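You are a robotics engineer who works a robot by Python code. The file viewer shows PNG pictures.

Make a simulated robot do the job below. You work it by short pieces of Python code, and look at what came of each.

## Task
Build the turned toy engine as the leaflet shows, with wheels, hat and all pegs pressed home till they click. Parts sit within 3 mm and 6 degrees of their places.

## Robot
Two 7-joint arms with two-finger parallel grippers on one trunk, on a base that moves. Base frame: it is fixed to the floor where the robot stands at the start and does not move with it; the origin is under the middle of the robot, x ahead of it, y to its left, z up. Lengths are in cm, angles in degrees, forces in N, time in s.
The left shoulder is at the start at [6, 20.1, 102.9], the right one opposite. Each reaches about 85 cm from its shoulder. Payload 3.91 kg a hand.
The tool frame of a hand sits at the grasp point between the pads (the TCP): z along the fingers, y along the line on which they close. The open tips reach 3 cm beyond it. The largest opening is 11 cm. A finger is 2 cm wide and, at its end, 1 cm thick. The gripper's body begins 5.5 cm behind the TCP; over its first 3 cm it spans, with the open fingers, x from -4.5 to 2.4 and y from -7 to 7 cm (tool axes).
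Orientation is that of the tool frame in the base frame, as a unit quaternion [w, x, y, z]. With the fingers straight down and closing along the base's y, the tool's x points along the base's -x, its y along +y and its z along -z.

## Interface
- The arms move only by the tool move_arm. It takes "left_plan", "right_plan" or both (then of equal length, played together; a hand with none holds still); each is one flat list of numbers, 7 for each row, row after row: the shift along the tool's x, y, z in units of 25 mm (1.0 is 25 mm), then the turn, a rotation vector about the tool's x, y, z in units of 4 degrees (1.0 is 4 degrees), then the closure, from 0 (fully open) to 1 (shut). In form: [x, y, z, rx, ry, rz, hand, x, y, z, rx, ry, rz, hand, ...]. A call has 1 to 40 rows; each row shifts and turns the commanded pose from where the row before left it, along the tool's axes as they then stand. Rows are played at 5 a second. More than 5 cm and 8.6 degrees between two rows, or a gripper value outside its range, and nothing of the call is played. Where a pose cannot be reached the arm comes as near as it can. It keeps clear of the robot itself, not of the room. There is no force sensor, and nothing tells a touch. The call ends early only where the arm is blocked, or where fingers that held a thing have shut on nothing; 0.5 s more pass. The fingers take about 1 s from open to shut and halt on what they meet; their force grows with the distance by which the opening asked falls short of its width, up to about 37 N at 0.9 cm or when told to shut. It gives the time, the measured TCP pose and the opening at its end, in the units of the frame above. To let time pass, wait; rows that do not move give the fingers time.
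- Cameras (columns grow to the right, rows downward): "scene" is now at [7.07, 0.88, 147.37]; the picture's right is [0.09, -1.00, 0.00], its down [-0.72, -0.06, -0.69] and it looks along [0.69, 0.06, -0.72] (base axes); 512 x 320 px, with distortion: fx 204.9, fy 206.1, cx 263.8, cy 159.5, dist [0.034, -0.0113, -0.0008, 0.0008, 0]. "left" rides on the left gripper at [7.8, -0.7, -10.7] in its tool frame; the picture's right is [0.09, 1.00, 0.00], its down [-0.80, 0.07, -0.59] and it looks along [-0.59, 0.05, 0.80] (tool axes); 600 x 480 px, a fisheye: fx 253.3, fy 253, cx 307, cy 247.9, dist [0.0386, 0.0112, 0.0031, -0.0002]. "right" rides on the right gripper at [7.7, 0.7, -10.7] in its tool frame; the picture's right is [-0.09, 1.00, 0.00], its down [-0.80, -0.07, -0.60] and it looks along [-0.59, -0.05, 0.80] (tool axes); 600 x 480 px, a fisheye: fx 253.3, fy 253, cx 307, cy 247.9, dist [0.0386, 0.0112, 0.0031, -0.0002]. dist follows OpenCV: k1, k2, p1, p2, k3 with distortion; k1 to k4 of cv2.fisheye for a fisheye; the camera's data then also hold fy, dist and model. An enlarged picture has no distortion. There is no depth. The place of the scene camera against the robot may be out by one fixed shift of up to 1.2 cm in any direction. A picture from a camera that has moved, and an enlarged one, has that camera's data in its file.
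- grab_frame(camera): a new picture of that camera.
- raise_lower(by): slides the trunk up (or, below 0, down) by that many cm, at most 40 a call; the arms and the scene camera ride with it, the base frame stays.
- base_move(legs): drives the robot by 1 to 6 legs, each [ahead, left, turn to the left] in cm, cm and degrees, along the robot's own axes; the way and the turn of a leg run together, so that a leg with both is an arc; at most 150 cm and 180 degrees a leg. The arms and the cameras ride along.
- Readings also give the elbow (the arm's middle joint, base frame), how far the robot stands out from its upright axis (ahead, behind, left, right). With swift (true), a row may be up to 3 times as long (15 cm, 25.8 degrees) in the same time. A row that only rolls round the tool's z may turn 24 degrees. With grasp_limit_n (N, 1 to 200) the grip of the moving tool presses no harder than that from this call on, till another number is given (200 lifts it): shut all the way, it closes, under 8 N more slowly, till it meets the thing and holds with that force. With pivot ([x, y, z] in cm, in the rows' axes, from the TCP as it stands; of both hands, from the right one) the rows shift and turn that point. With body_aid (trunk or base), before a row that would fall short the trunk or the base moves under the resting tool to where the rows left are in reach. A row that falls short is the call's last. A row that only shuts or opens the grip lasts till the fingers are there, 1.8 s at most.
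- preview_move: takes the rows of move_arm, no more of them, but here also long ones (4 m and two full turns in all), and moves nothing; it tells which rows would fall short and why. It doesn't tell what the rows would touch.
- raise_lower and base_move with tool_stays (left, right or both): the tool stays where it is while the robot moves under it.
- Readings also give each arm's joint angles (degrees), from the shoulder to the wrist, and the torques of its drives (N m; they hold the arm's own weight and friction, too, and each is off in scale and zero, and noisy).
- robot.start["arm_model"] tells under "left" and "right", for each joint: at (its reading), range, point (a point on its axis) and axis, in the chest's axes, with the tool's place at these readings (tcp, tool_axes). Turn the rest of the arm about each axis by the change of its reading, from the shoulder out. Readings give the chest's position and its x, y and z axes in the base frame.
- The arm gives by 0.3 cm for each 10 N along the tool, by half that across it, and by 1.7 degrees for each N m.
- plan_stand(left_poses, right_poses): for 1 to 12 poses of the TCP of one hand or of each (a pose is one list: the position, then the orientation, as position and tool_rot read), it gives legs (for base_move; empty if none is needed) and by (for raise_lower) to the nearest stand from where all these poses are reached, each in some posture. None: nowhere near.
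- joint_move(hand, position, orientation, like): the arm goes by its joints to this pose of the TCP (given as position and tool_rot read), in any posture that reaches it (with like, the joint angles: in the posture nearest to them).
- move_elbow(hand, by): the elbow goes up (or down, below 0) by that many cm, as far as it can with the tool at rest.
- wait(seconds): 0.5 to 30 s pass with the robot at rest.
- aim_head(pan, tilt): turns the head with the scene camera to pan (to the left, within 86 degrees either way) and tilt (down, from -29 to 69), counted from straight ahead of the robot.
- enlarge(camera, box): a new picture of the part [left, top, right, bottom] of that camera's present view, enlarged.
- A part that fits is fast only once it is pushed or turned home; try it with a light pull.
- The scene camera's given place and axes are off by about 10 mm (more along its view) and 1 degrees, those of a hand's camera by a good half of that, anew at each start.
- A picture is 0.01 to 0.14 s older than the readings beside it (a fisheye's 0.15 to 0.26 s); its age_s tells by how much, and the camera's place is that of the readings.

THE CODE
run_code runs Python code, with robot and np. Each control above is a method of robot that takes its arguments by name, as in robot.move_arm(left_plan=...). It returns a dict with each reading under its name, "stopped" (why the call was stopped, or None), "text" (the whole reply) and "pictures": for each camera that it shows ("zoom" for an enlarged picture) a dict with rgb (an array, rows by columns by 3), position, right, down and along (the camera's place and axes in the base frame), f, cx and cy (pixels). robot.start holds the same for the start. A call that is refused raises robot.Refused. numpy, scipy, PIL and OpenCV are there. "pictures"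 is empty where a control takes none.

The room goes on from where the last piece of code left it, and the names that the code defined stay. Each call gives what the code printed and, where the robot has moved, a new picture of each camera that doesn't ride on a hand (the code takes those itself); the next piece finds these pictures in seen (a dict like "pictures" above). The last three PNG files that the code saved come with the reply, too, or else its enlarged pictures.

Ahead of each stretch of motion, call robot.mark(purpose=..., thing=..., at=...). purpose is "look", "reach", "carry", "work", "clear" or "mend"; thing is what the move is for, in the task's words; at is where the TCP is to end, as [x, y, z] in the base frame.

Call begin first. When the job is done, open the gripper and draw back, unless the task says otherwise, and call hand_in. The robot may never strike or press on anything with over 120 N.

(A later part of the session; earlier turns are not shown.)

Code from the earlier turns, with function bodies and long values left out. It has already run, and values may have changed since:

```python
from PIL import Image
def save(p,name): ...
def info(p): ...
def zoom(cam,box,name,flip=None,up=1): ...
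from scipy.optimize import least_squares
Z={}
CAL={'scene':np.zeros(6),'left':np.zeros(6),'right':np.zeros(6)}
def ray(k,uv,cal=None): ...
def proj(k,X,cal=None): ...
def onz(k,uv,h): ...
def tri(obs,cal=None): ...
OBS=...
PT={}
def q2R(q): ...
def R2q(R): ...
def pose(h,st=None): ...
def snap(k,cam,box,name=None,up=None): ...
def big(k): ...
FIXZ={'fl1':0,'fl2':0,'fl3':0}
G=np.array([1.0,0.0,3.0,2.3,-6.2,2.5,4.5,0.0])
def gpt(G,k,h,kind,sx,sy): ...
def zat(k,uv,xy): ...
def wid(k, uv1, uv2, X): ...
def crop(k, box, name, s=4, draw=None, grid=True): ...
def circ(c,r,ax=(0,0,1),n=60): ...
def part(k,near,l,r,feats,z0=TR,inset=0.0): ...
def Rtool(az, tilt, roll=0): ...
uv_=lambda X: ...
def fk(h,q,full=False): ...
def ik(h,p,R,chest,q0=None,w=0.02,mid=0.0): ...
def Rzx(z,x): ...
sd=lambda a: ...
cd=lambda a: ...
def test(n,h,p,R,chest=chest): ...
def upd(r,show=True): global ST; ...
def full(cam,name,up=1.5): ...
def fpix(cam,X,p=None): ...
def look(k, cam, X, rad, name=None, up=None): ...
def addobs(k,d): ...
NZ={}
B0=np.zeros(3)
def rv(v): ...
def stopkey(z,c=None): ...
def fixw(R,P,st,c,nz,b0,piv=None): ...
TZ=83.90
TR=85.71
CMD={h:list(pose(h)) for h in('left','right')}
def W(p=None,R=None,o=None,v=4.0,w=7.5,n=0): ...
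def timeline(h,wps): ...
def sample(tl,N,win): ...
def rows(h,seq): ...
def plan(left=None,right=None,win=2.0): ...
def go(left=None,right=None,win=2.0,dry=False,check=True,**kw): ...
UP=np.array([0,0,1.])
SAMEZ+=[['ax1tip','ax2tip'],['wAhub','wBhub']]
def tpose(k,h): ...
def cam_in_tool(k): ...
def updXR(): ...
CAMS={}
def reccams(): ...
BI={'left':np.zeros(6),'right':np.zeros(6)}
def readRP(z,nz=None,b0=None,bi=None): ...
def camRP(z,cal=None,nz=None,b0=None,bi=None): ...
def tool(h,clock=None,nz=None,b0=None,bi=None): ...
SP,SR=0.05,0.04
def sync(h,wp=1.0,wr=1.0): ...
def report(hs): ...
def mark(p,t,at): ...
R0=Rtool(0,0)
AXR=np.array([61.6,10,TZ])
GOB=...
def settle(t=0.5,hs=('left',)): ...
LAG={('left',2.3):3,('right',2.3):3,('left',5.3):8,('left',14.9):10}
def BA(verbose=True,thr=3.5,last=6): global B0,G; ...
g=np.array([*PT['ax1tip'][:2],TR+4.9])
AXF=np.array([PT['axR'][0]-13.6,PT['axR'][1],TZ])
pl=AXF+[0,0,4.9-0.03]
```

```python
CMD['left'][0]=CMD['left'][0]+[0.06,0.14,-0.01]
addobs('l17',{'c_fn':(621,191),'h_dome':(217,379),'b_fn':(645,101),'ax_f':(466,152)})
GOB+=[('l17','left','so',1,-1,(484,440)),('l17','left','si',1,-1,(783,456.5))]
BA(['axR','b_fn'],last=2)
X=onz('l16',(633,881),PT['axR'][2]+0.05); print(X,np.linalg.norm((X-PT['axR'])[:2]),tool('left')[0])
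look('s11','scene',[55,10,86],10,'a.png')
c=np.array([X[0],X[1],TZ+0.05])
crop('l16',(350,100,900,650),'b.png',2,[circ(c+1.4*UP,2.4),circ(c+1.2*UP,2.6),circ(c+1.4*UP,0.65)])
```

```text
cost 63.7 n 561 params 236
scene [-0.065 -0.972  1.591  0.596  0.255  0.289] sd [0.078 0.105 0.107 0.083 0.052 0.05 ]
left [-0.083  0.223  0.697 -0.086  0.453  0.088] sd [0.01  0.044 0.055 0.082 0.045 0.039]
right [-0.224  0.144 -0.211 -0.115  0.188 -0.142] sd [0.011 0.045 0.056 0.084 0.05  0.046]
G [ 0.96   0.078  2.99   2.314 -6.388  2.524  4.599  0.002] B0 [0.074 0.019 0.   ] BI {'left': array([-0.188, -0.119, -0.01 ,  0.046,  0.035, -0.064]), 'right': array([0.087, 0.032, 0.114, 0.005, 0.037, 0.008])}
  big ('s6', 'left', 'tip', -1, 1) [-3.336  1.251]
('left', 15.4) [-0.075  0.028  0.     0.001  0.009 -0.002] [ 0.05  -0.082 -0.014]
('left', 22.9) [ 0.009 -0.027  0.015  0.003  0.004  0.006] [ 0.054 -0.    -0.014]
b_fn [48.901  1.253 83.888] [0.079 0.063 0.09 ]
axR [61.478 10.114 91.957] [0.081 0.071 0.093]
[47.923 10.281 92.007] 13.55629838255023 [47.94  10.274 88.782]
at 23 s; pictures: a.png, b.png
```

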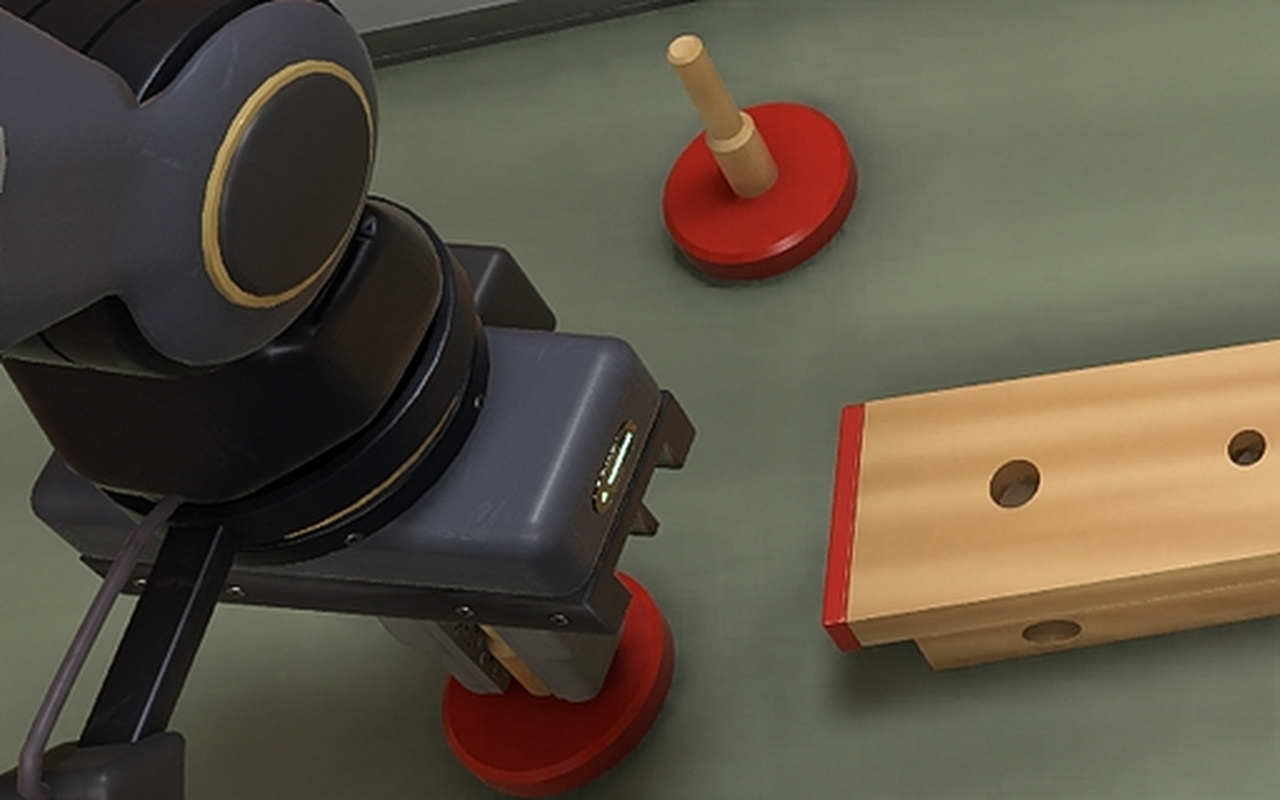

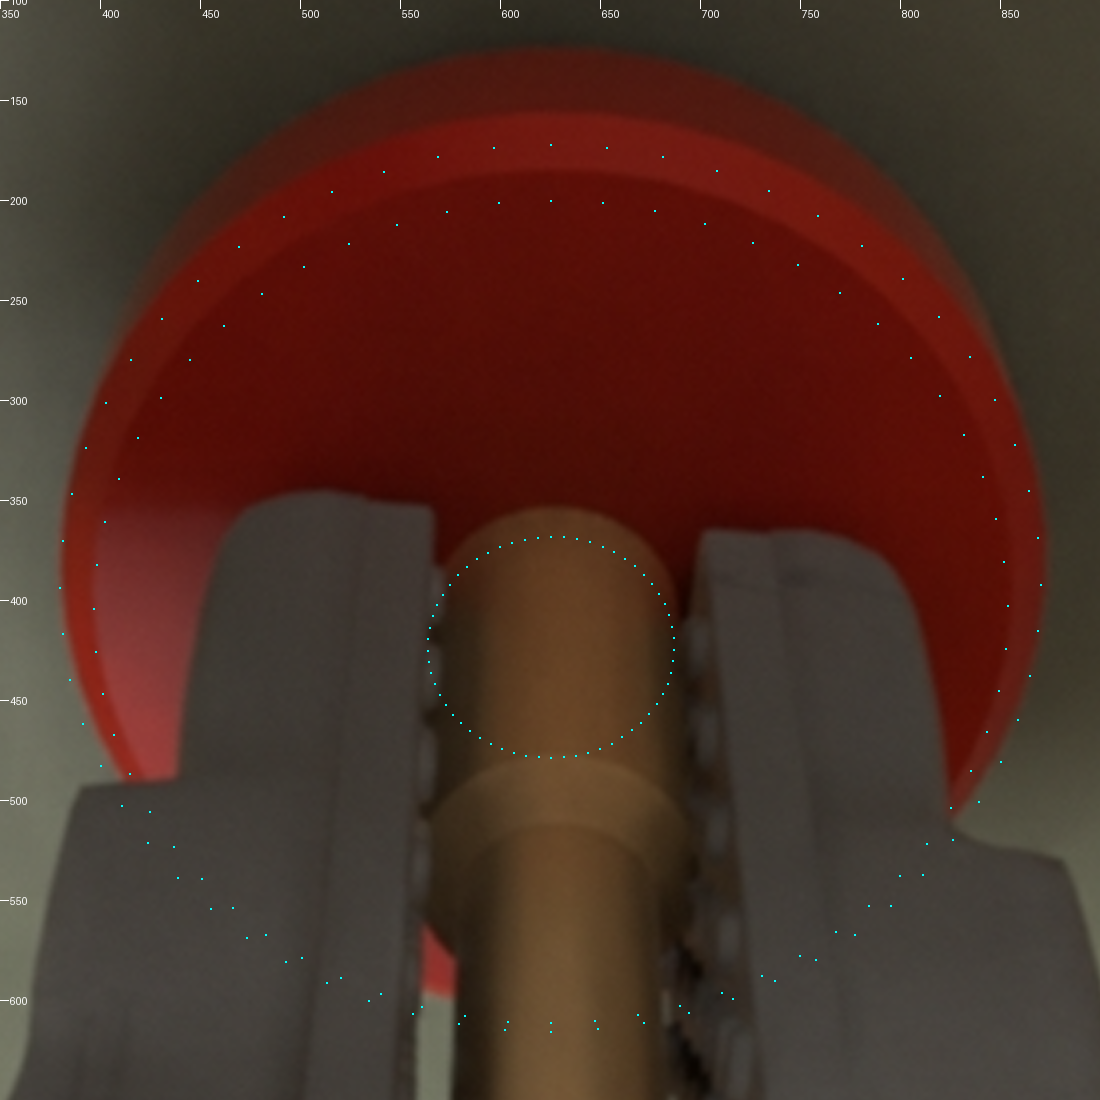

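```python
from scipy.ndimage import map_coordinates, gaussian_filter, gaussian_filter1d
def arc(c,r,k=None,a0=-180,a1=180,ax=(0,0,1),n=48):
    # angle 0 = side nearest to camera k
    ax=np.array(ax,float); ax/=np.linalg.norm(ax); c=np.array(c,float)
    a=(camRP(Z[k])[1]-c) if k else np.array([1,0.01,0.02]); a=a-ax*(a@ax); a/=np.linalg.norm(a); b=np.cross(ax,a)
    t=np.radians(np.linspace(a0,a1,max(6,int(n*(a1-a0)/360))))[:,None]; return c+r*(np.cos(t)*a+np.sin(t)*b)
def seg(a,b,n=12): return np.linspace(a,b,n)
def findedges(k,UVs,rng):
    z=Z[k]
    if '_g' not in z: z['_g']=gaussian_filter(np.sqrt(z['rgb'].astype(float)+4)*16,(0.8,0.8,0))
    T=np.gradient(UVs,axis=0); T/=np.linalg.norm(T,axis=1,keepdims=True)+1e-9; N=np.stack([-T[:,1],T[:,0]],1)
    s=np.arange(-rng,rng+0.01,0.5); prof=0
    for dt in(-3,0,3):
        Q=(UVs[:,None]+s[None,:,None]*N[:,None]+dt*T[:,None])/z['up']-0.5
        prof=prof+np.stack([map_coordinates(z['_g'][...,c],[Q[...,1],Q[...,0]],order=1,mode='nearest') for c in range(3)],-1)/3
    g=np.linalg.norm(gaussian_filter1d(prof,2.0,axis=1,order=1,mode='nearest'),axis=-1)
    i=np.argmax(g*np.exp(-0.5*(s/(rng*0.9))**2),1); 
    for _ in range(4):
        ii=np.clip(i,1,len(s)-2); a=np.arange(len(i)); i=np.where(g[a,ii+1]>g[a,ii],ii+1,np.where(g[a,ii-1]>g[a,ii],ii-1,ii))
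    H,W_=z['rgb'].shape[:2]; ins=(UVs[:,0]>4)&(UVs[:,1]>4)&(UVs[:,0]<W_*z['up']-4)&(UVs[:,1]<H*z['up']-4)
    ok=(i>0)&(i<len(s)-1)&(g[np.arange(len(i)),i]>0.35)&ins
    return UVs+s[i][:,None]*N,N,ok
def efit(model,x0,rngs=(14,8,5,4),prior=None,show=None):
    x=np.array(x0,float); x0=x.copy()
    for rng in rngs:
        E=[findedges(k,proj(k,X),rng) for k,X in model(x)]
        def f(x,pr=True):
            r=[(((proj(k,X)-e[0])*e[1]).sum(1))[e[2]] for (k,X),e in zip(model(x),E)]
            if prior is not None and pr: r.append((x-x0)/prior)
            return np.concatenate(r)
        s=least_squares(f,x,loss='cauchy',f_scale=max(1.0,rng/4)); x=s.x
    r=f(x,False); sdv=np.sqrt(np.diag(np.linalg.pinv(s.jac.T@s.jac)))
    print('fit',x,'sd',sdv,'n',len(r),'/',sum(len(e[2]) for e in E),'med %.2f inl %.2f'%(np.median(abs(r)),np.mean(abs(r)<2)))
    if show: overlay(model(x),show)
    return x
def overlay(cur,name,size=600,m=25):
    ims=[]
    for k in dict.fromkeys(k for k,_ in cur):
        Xs=[X for kk,X in cur if kk==k]; uv=np.vstack([proj(k,X) for X in Xs]); c=(uv.min(0)+uv.max(0))/2; h=(uv.max(0)-uv.min(0)).max()/2+m
        ims.append(crop(k,(c[0]-h,c[1]-h,c[0]+h,c[1]+h),None,size/(2*h),Xs))
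    n=min(len(ims),3); out=Image.new('RGB',(size*n,size*((len(ims)+n-1)//n)))
    for i,im in enumerate(ims): out.paste(im,(size*(i%n),size*(i//n)))
    out.save(name)
def axle_curves(k,c,s,tip=True,ax=UP):
    Rw,ch,T,H,rt=s; c=np.array(c,float)
    out=[(k,arc(c+ch*ax,Rw,k,-60,60,ax)),(k,arc(c+(T-ch)*ax,Rw,k,-120,120,ax)),(k,arc(c+T*ax,Rw-ch,k,-100,100,ax)),(k,arc(c+T*ax,0.66,k,-60,60,ax))]
    if tip: out+=[(k,arc(c+H*ax,rt,k,-180,180,ax,24))]
    return out
def model(x): return sum([axle_curves(k,x[:3],x[3:]) for k in('l13b','l8','l5','s9','s6')],[])
xa=efit(model,[*PT['ax1tip'][:2],TR,2.6,0.2,1.4,8.15,0.34],rngs=(8,6,4,4),show='a.png')
```

```text
fit [69.625 25.365 85.691  2.604  0.202  1.402  8.239  0.34 ] sd [0.002 0.003 0.01  0.002 0.003 0.01  0.01  0.003] n 558 / 570 med 0.50 inl 0.92
at 23 s; pictures: a.png
```

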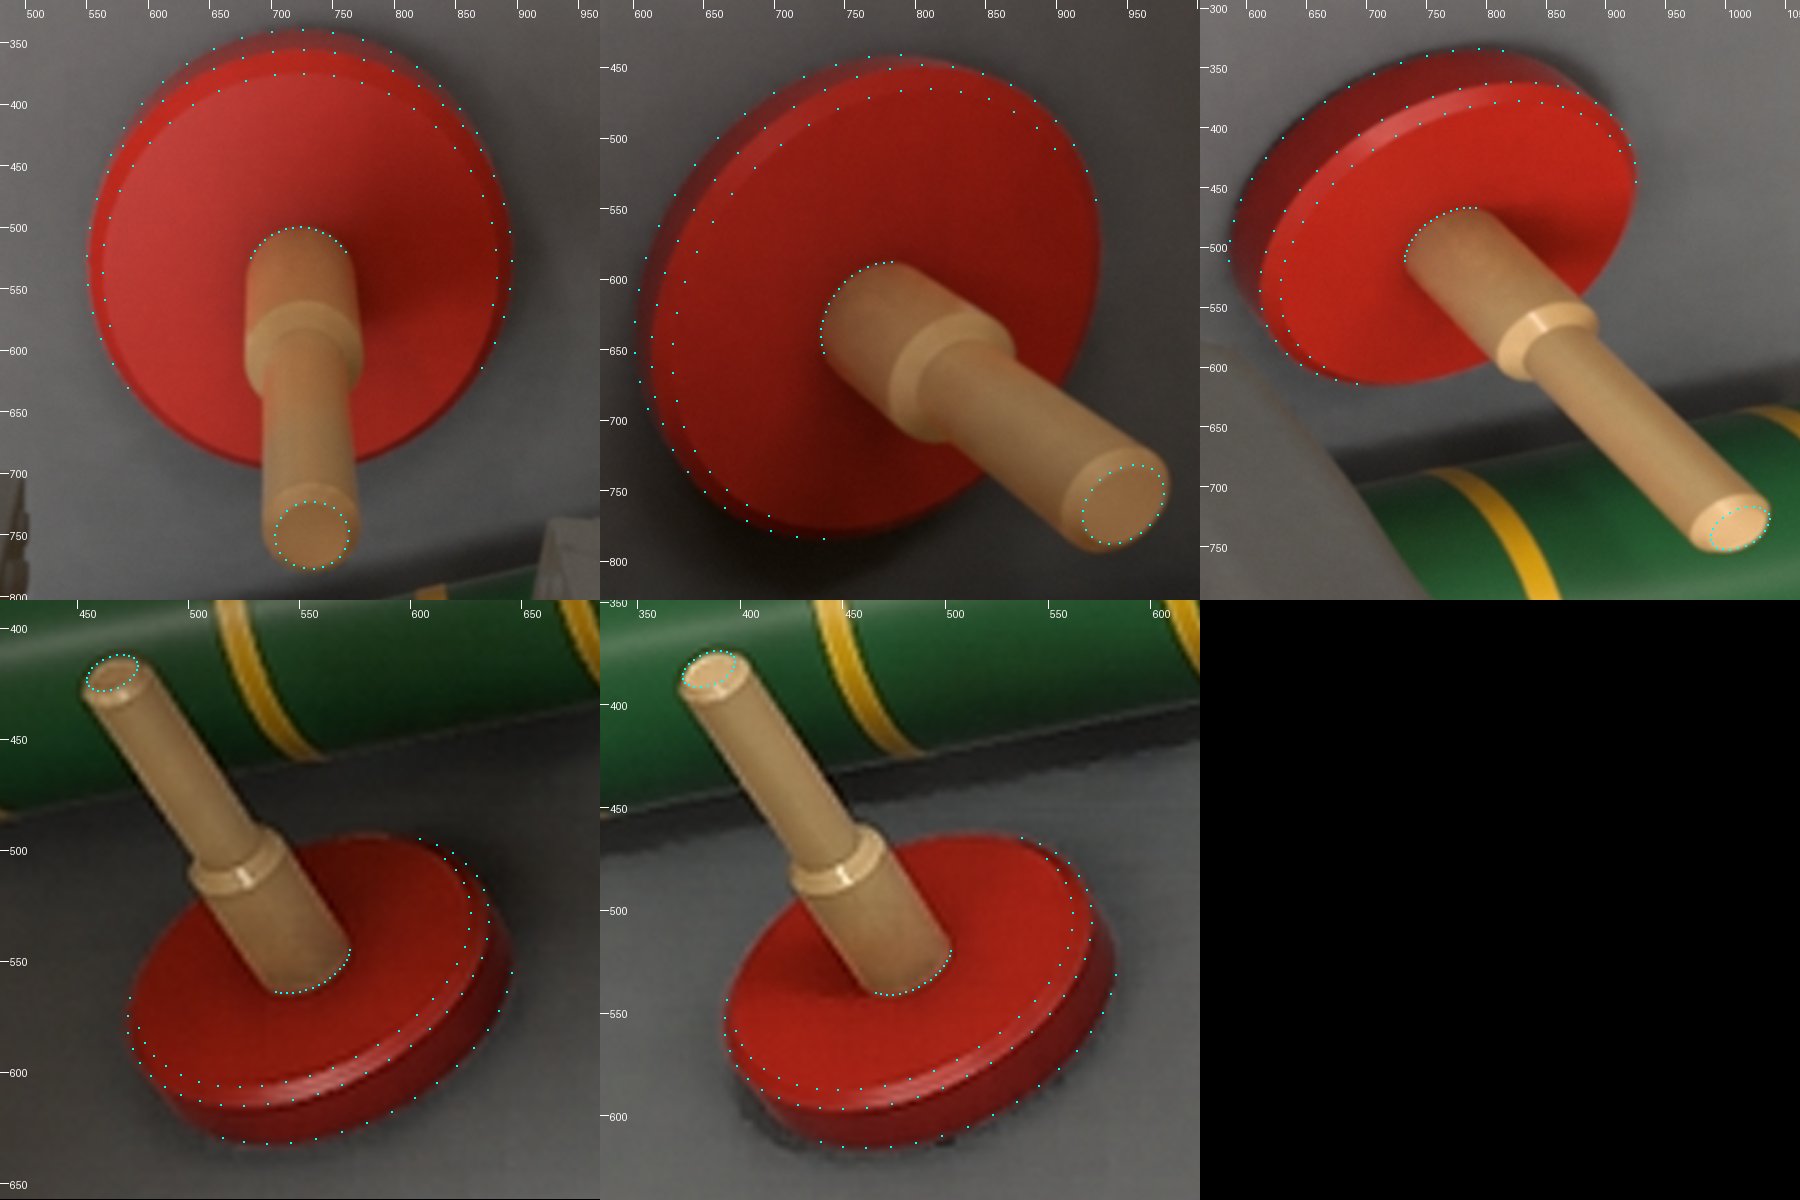

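```python
AS=[2.6,0.2,1.4,8.2,0.335]
xr=efit(lambda x: sum([axle_curves(k,x,AS) for k in('l14b','s10','s11')],[]),[61.48,10.11,TZ-0.05],rngs=(10,6,4,4),show='a.png')
xf=efit(lambda x: sum([axle_curves(k,x,AS) for k in('l16',)],[]),[47.75,10.28,TZ+0.03],rngs=(10,6,4,4),show='b.png')
print(np.linalg.norm((xr-xf)[:2]))
overlay(axle_curves('s11',xf,AS),'c.png')
```

```text
fit [61.481 10.146 83.807] sd [0.003 0.003 0.005] n 341 / 342 med 0.51 inl 0.89
fit [47.758 10.277 83.978] sd [0.004 0.002 0.011] n 106 / 114 med 0.61 inl 0.92
13.722941204393415
at 23 s; pictures: a.png, b.png, c.png
```

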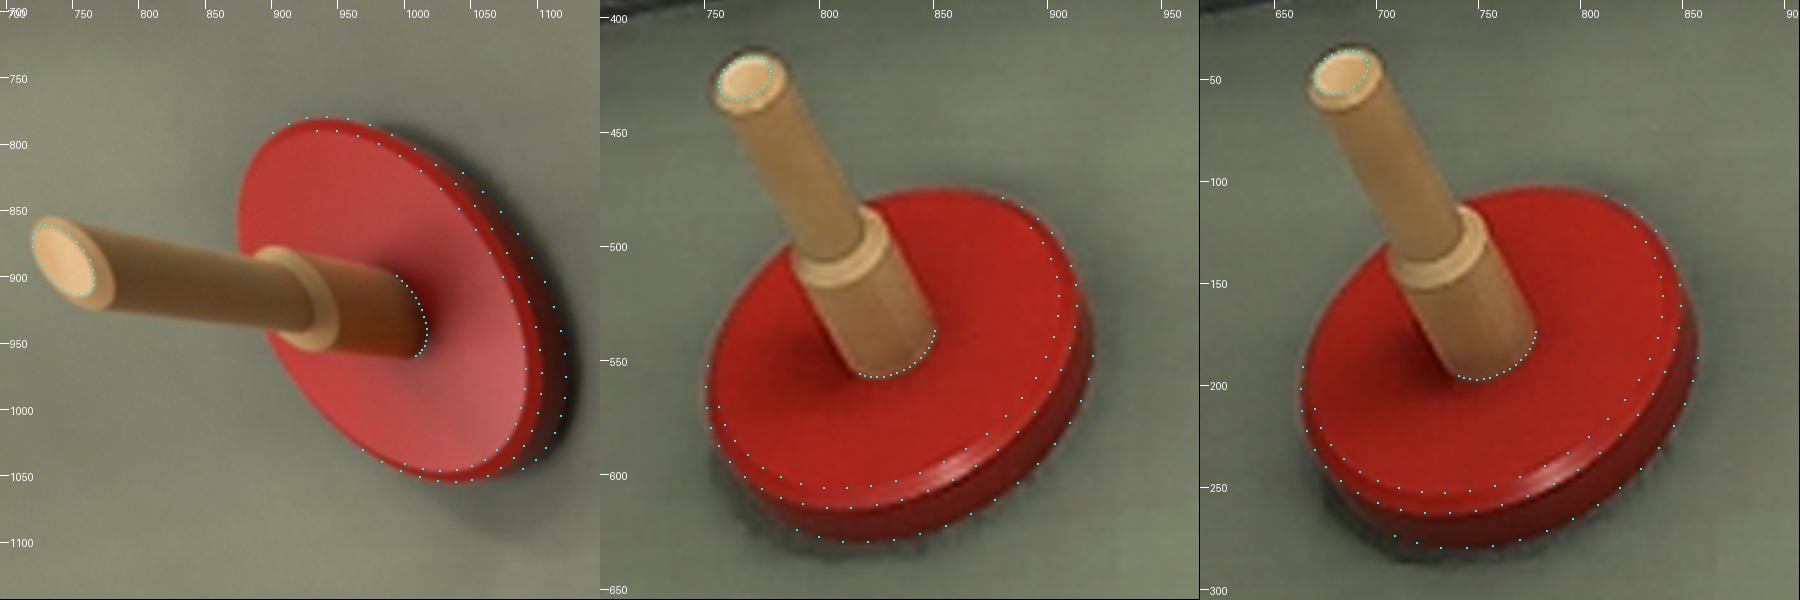

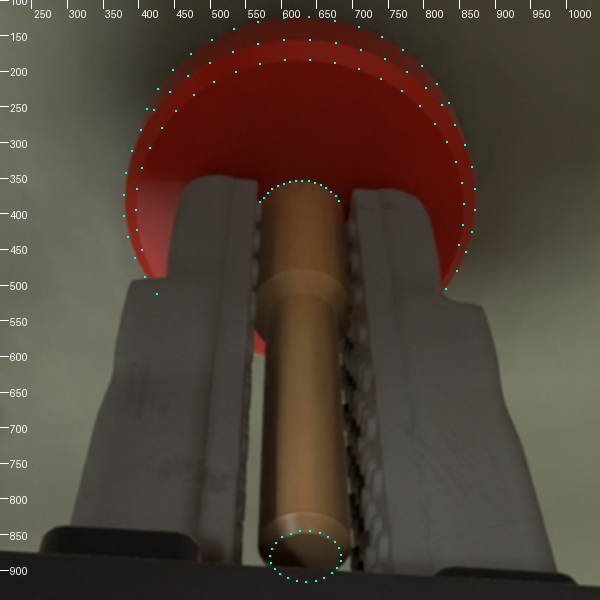

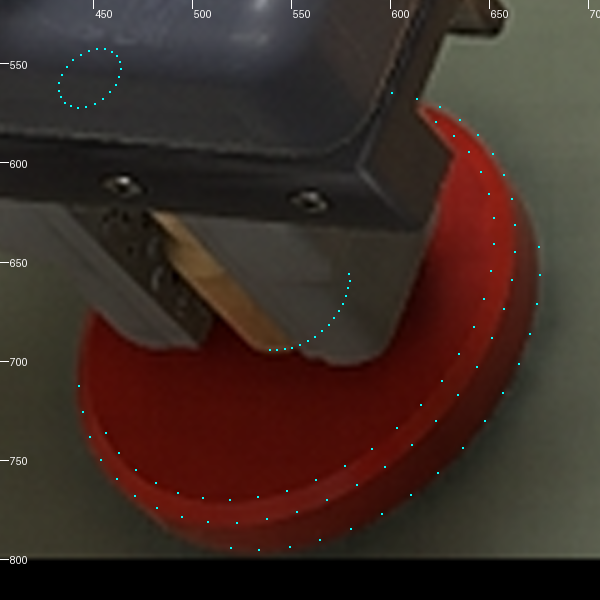

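```python
TZ=83.87; TR=85.69
p=CMD['left'][0]+[0.15,0,-0.1]
mark('carry','second wheel with axle',p)
go(left=[W(p,n=1)],win=0.9)
# chassis frame and model
ex=PT['h_chim']-PT['h_bar']; ex[2]=0; ex/=np.linalg.norm(ex); ey=np.cross(UP,ex); RE0=np.array([ex,ey,UP]).T
o=(PT['ax_f']+PT['ax_r'])/2; hm=np.mean([PT[n] for n in('h_chim','h_dome','h_cab','h_bar')],0); o=o+ey*((hm-o)@ey); o[2]=PT['b_fn'][2]; PE0=o
for n in ('h_chim','h_dome','h_cab','h_bar','ax_f','ax_r','c_fn','c_ff','c_rn','c_rf','b_fn','b_rn','m_rn'): print(n,(PT[n]-PE0)@RE0)
GR=(np.array([-2,0,4.3]),Rzx([0,0,-1],[1,0,0]))   # right grasp in the chassis frame
GL=(np.array([2,-2.8,1.86]),Rzx([0,1,0],[1,0,0]))
def at(E,g,back=0):
    R=E[1]@g[1]; return E[0]+E[1]@g[0]-back*R[:,2],R
def REng(az,roll):
    return rv([0,0,az])@rv([-roll,0,0])
EH=(np.array([54.6,-5,97.0]),REng(180,45)); print(EH[1])
print(at(EH,GR)[0],at(EH,GL)[0],at(EH,GL,15)[0])
test('R hand','right',*at(EH,GR)); test('L hand','left',*at(EH,GL))
mark('clear','second wheel with axle',p+8*UP)
go(left=[W(o=4)],win=0.9)
wl=[W(p+8*UP,v=2.5),W(*at(EH,GL,15),6.5)]
wr=[W(*at((PE0,RE0),GR,7),8.5)]
go(left=wl,right=wr,dry=True)
```

```text
rows 2 chest [19.57, -20.97, 102.91]
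left t 23.4 cmd [48.108 10.25  88.71 ] err [-0.06  0.08 -0.01] camerr [-0.02  0.08  0.06] rot [ 0.1   0.29 -0.18] open 1.2 
   q [10.0, 6.3, -11.1, 133.3, -30.1, 37.1, 2.8] tau [-2.16, -5.77, 0.87, -3.81, -0.01, 0.1, -0.06]
h_chim [ 7.293 -0.003  3.714]
h_dome [ 1.489 -0.004  3.716]
h_cab [-4.605  0.009  3.712]
h_bar [-9.416 -0.003  3.712]
ax_f [6.807 2.802 1.177]
ax_r [-6.807  2.808  1.179]
c_fn [11.212  2.785  3.707]
c_ff [11.211 -2.819  3.711]
c_rn [-11.416   2.771   3.709]
c_rf [-11.407  -2.832   3.71 ]
b_fn [9.946 2.816 0.   ]
b_rn [-9.962  2.818 -0.002]
m_rn [-11.398   2.813   2.186]
[[-1.    -0.    -0.   ]
 [ 0.    -0.707 -0.707]
 [ 0.    -0.707  0.707]]
[ 56.6    -8.041 100.041] [ 52.6    -4.335 100.295] [ 52.6     6.271 110.902]
R hand                 [-10.  36.  32. 109.   6.  25.  29.] err 0.00 marg 43 [ 45. -47. 130.]
L hand                 [ 12.   5.  -1. 122.  28.  62. -28.] err 0.00 marg 30 [ 28.  11. 134.]
rows 1 chest [19.56, -20.97, 102.91]
left t 24.5 cmd [48.108 10.25  88.71 ] err [ 0.03 -0.01  0.08] camerr [0.02 0.03 0.04] rot [ 0.07  0.35 -0.19] open 3.99 
   q [9.9, 6.4, -11.0, 133.3, -30.1, 37.2, 2.9] tau [-1.4, -6.14, 0.44, -2.95, -0.16, -0.05, -0.03]
rows 13 every row is in reach
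at 25 s; pictures: scene
```

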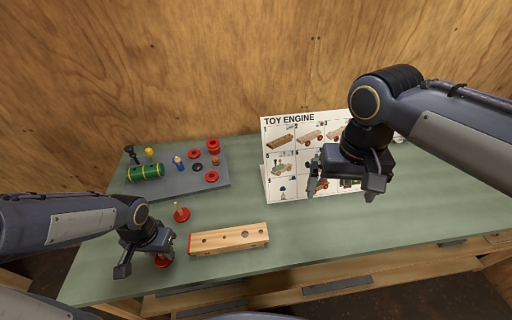

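```python
wl=[W(p+8*UP,v=2.5),W([52.6,13,108],at(EH,GL)[1],6.5)]
wr=[W(*at((PE0,RE0),GR,6),8.5),W(at((PE0,RE0),GR)[0],v=2)]
mark('reach','chassis',at((PE0,RE0),GR)[0])
go(left=wl,right=wr)
settle(hs=('left','right'))
look('r4','right',PE0+RE0@[2,0,3],9,'a.png')
look('l18','left',[54,8,87],12,'b.png')
look('s12','scene',[54,6,86],11,'c.png')
```

```text
rows 16 chest [19.54, -20.95, 102.96]
left t 28.9 cmd [ 52.6  13.  108. ] err [-0.06  0.1   0.12] camerr [-0.21  0.06  0.18] rot [ 0.17  0.23 -0.18] open 6.48 
   q [15.4, 4.7, -22.8, 95.4, 21.0, 96.0, -39.0] tau [-2.12, -7.28, 0.56, -5.4, 0.62, 0.5, -0.03]
right t 28.9 cmd [54.454 -9.693 88.188] err [0.14 0.2  0.08] camerr [0.11 0.13 0.15] rot [-0.07  0.04 -0.12] open 8.49 
   q [-48.0, 51.3, -0.3, 96.7, -17.8, 48.6, 137.7] tau [-3.7, -13.92, 1.52, -3.94, 0.02, 0.08, 0.02]
left t 29.4 cmd [ 52.6  13.  108. ] err [-0.06  0.1   0.11] camerr [-0.21  0.06  0.18] rot [ 0.17  0.23 -0.18] open 6.48 
   q [15.4, 4.7, -22.8, 95.4, 21.0, 96.0, -39.0] tau [-2.27, -7.43, 0.93, -5.58, 0.56, 0.56, -0.02]
right t 29.4 cmd [54.454 -9.693 88.188] err [0.14 0.18 0.12] camerr [0.12 0.11 0.18] rot [-0.09  0.05 -0.12] open 8.49 
   q [-48.0, 51.2, -0.3, 96.7, -17.8, 48.6, 137.6] tau [-3.83, -13.37, 1.47, -4.17, 0.02, 0.0, 0.03]
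at 29 s; pictures: scene, a.png, b.png, c.png
```

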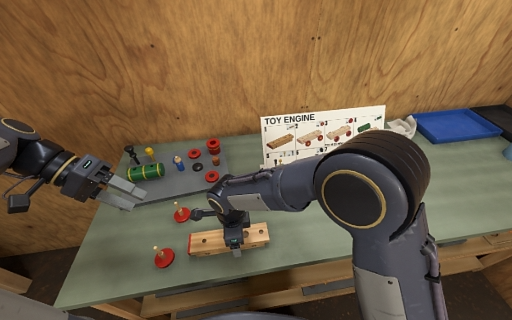

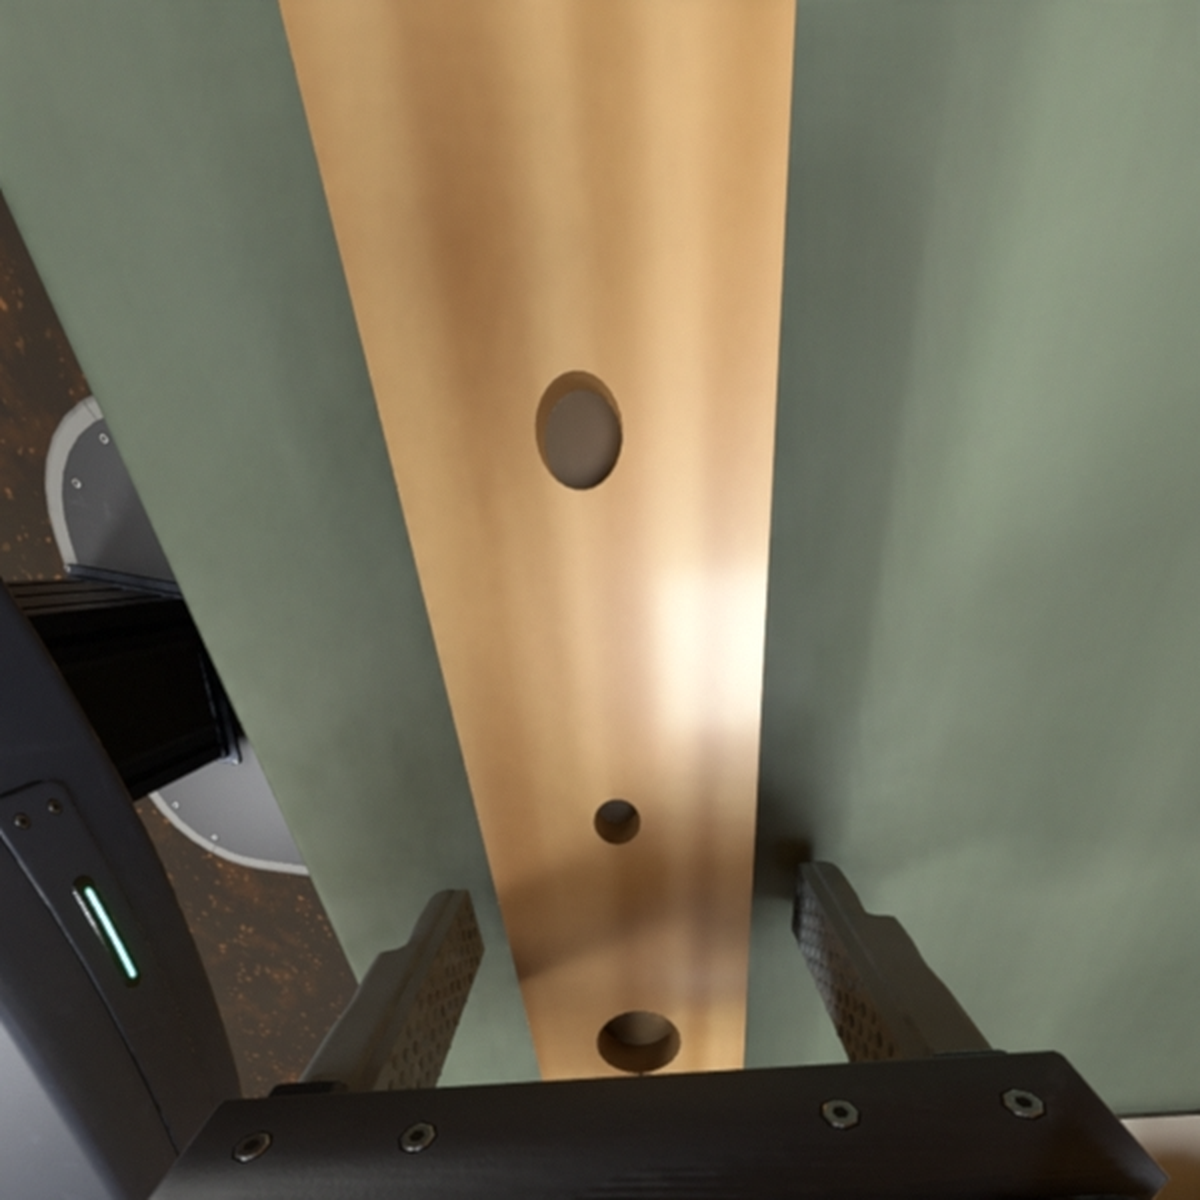

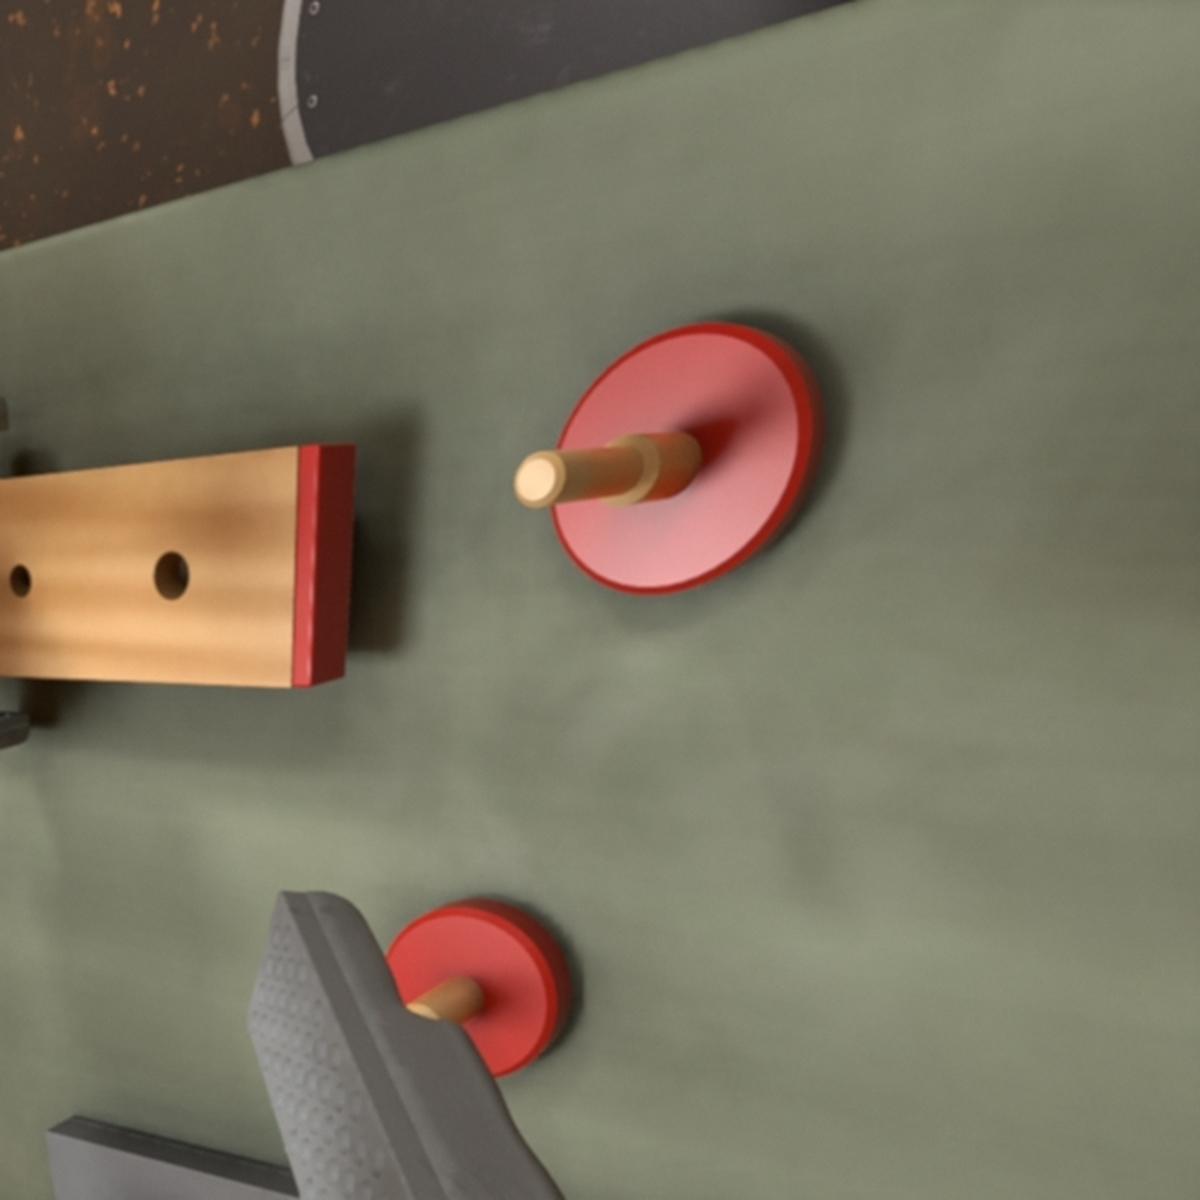

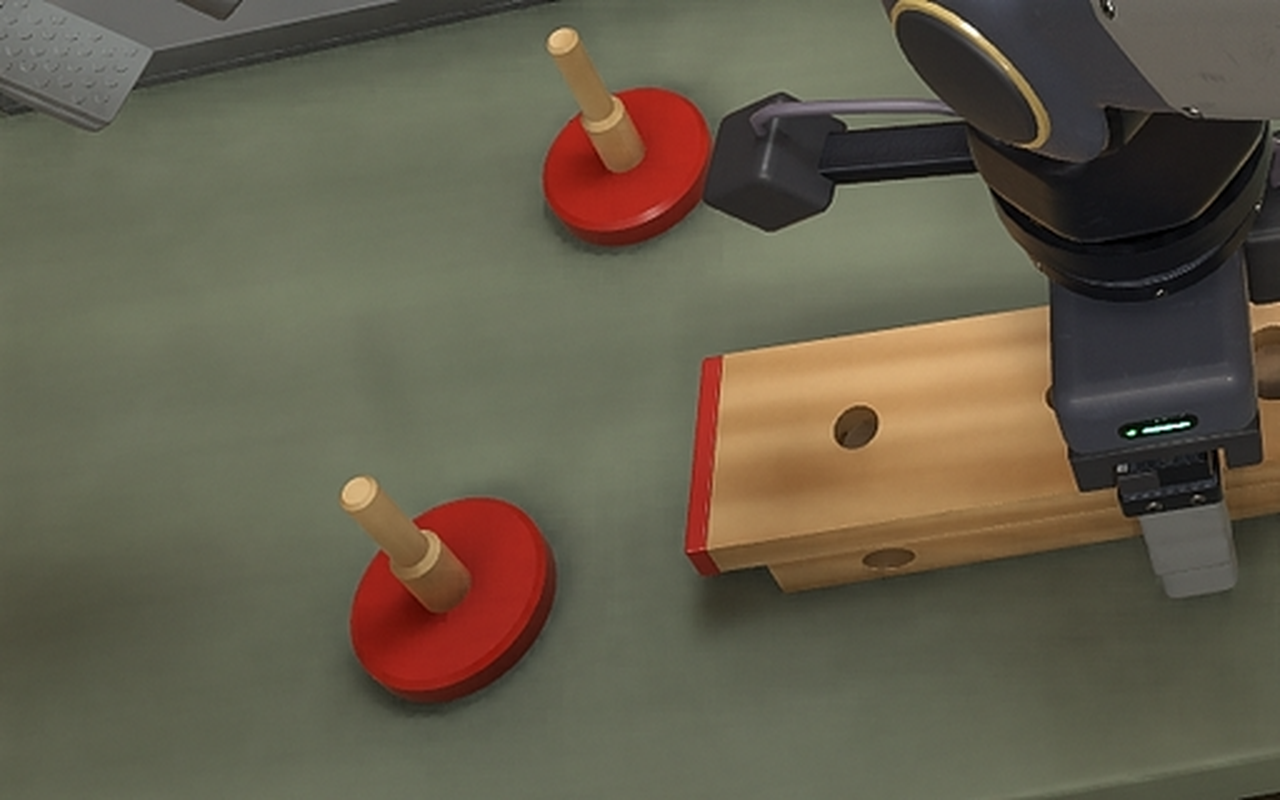

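```python
snap('s13','scene',[115,138,200,192],'a.png')
look('l19','left',[78,27,89],11,'b.png')
look('l20','left',[83,8,88],12,'c.png')
snap('s14','scene',[165,132,250,196])
import io,contextlib
def cfit(k,X,r,ax=(0,0,1),a=(-180,180),rngs=(10,6,4,3),add=None):
    ax=np.array(ax,float); b1=np.cross(ax,[0.3,0.5,0.8]); b1/=np.linalg.norm(b1); b2=np.cross(ax,b1); X=np.array(X,float)
    with contextlib.redirect_stdout(io.StringIO()) as f:
        x=efit(lambda x:[(k,arc(X+x[0]*b1+x[1]*b2,x[2],k,a[0],a[1],ax))],[0,0,r],rngs=rngs,prior=[1,1,0.03])
    C=X+x[0]*b1+x[1]*b2; uv=proj(k,C); print(k,add,np.round(uv,1),'shift',np.round(uv-proj(k,X),1),'r %.3f'%x[2],f.getvalue().split(' n ')[-1].strip())
    if add: OBS.setdefault(add,{})[k]=tuple(uv)
    return C,x[2]
RAD={'h_chim':0.61,'h_dome':0.475,'h_cab':1.13,'h_bar':0.725,'wAhub':1.1,'wBhub':1.1,'cabtop':1.35,'bartop':1.25}
for n in RAD:
    for k in list(OBS[n]):
        if (n,k) in [('h_chim','l1'),('wAhub','l11')]: continue
        cfit(k,onz(k,OBS[n][k],PT[n][2]),RAD[n],add=n,rngs=(5,4,3))
for n,uv in {'h_chim':(579,432),'h_dome':(617,821),'h_cab':(639,1042)}.items(): cfit('r4',onz('r4',uv,PT[n][2]),RAD[n],add=n)
for n,uv in {'h_chim':(171,575),'h_dome':(20,581)}.items(): cfit('l18',onz('l18',uv,PT[n][2]),RAD[n],add=n,rngs=(5,4,3))
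cfit('s12',onz('s12',(856,427),PT['h_chim'][2]),0.61,add='h_chim',rngs=(5,4,3))
addobs('l18',{'c_fn':(299,446),'c_ff':(292,687),'axF':(536,480)})
addobs('s12',{'c_fn':(706,549),'c_ff':(723,356),'axF':(357,490),'axR':(562,39),'b_fn':(784,593),'ax_f':(889,559)})
GOB+=[('r4','right','so',1,-1,(251.5,1146)),('r4','right','si',1,-1,(417.5,1137)),('r4','right','si',1,1,(840,1114)),('r4','right','so',1,1,(1024,1104)),('r4','right','tip',1,-1,(469,890)),('r4','right','tip',1,1,(802,865))]
```

```text
s3 h_chim [356.  375.8] shift [0.  0.3] r 0.616 48 / 48 med 0.00 inl 1.00
r1 h_chim [951.8 592.3] shift [0.3 0.8] r 0.609 48 / 48 med 0.00 inl 1.00
s7 h_chim [292.1 437.4] shift [0.1 0.4] r 0.620 48 / 48 med 0.02 inl 1.00
l4 h_chim [958.2 774.6] shift [0.2 0.6] r 0.598 48 / 48 med 0.01 inl 1.00
r3 h_chim [564.2 906.6] shift [0.2 0.6] r 0.581 48 / 48 med 0.02 inl 1.00
s3 h_dome [593.9 344.8] shift [-0.1  0.8] r 0.463 48 / 48 med 0.02 inl 1.00
r1 h_dome [681.7 663.4] shift [-0.3  0.9] r 0.457 48 / 48 med 0.01 inl 1.00
l1 h_dome [705.2 687.1] shift [0.2 1.1] r 0.442 48 / 48 med 0.11 inl 1.00
s7 h_dome [560.1 395.5] shift [ 0.1 -0. ] r 0.471 48 / 48 med 0.04 inl 1.00
l4 h_dome [774.4 809.2] shift [-0.1  0.2] r 0.458 48 / 48 med 0.01 inl 1.00
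r3 h_dome [434.7 949. ] shift [0.2 0.5] r 0.419 48 / 48 med 0.01 inl 1.00
s10 h_dome [1260.   775.8] shift [-0.  -0.2] r 0.464 48 / 48 med 0.03 inl 1.00
l17 h_dome [217.3 379.4] shift [0.3 0.4] r 0.445 48 / 48 med 0.40 inl 1.00
r1 h_cab [411.7 734. ] shift [-0.3  1. ] r 1.113 48 / 48 med 0.01 inl 1.00
l1 h_cab [467.8 720. ] shift [0.3 1. ] r 1.101 48 / 48 med 0.01 inl 1.00
s7 h_cab [835.6 353. ] shift [ 0.1 -0. ] r 1.124 48 / 48 med 0.02 inl 1.00
l4 h_cab [588.3 844.1] shift [-0.2  1.6] r 1.103 48 / 48 med 0.03 inl 1.00
r3 h_cab [307.6 990.5] shift [-0.4  1. ] r 1.089 48 / 48 med 0.04 inl 1.00
s3 h_bar [1030.1  287.9] shift [-0.4  0.4] r 0.714 48 / 48 med 0.01 inl 1.00
r1 h_bar [208.8 787.6] shift [-0.2  0.6] r 0.709 48 / 48 med 0.01 inl 1.00
l1 h_bar [285.6 745.6] shift [0.6 0.6] r 0.694 48 / 48 med 0.12 inl 1.00
s7 h_bar [1048.2  319.8] shift [0.2 0.3] r 0.722 48 / 48 med 0.03 inl 1.00
l4 h_bar [446.4 870.4] shift [0.4 0.9] r 0.693 48 / 48 med 0.01 inl 1.00
r3 h_bar [ 214.  1021.1] shift [0.  0.6] r 0.682 48 / 48 med 0.02 inl 1.00
s8 wAhub [528.6 258.4] shift [0.1 0.9] r 1.066 48 / 48 med 0.01 inl 1.00
s2 wAhub [500.6 293.8] shift [0.1 0.3] r 1.064 48 / 48 med 0.02 inl 1.00
s6 wBhub [1221.5  382.9] shift [ 0.5 -0.1] r 1.073 48 / 48 med 0.01 inl 1.00
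l6 wBhub [570.7 598.7] shift [-0.3  1.2] r 1.071 48 / 48 med 0.02 inl 1.00
s2 wBhub [817.2 557.9] shift [-0.1  0.4] r 1.069 48 / 48 med 0.01 inl 1.00
l9 wBhub [196.  237.3] shift [0.5 1.8] r 1.075 48 / 48 med 0.01 inl 1.00
s8 wBhub [749.4 542.7] shift [ 0.4 -0.3] r 1.073 48 / 48 med 0.01 inl 1.00
s10 wBhub [1130.2  155.2] shift [0.7 0.2] r 1.064 48 / 48 med 0.01 inl 1.00
s8 cabtop [763.6 131.6] shift [0.6 0.1] r 1.336 48 / 48 med 0.46 inl 1.00
s2 cabtop [760.8 154.7] shift [-0.2  0.7] r 1.329 48 / 48 med 0.46 inl 1.00
l9 bartop [249.  654.1] shift [-0.5  2.1] r 1.207 48 / 48 med 0.15 inl 1.00
s8 bartop [795.4 328.6] shift [-1.1 -0.4] r 1.202 48 / 48 med 0.12 inl 1.00
s2 bartop [832.3 348. ] shift [-0.7  0. ] r 1.198 48 / 48 med 0.06 inl 1.00
r4 h_chim [579.1 433.1] shift [0.1 1.1] r 0.634 48 / 48 med 0.02 inl 1.00
r4 h_dome [617.3 822.4] shift [0.3 1.4] r 0.468 48 / 48 med 0.00 inl 1.00
r4 h_cab [ 638.9 1043.2] shift [-0.1  1.2] r 1.111 48 / 48 med 0.03 inl 1.00
l18 h_chim [171.3 576.3] shift [0.3 1.3] r 0.588 48 / 48 med 0.01 inl 1.00
l18 h_dome [ 20.4 581.5] shift [0.4 0.5] r 0.425 48 / 48 med 0.01 inl 1.00
s12 h_chim [856.3 427.2] shift [0.3 0.2] r 0.615 48 / 48 med 0.02 inl 1.00
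at 29 s; pictures: a.png, b.png, c.png
```

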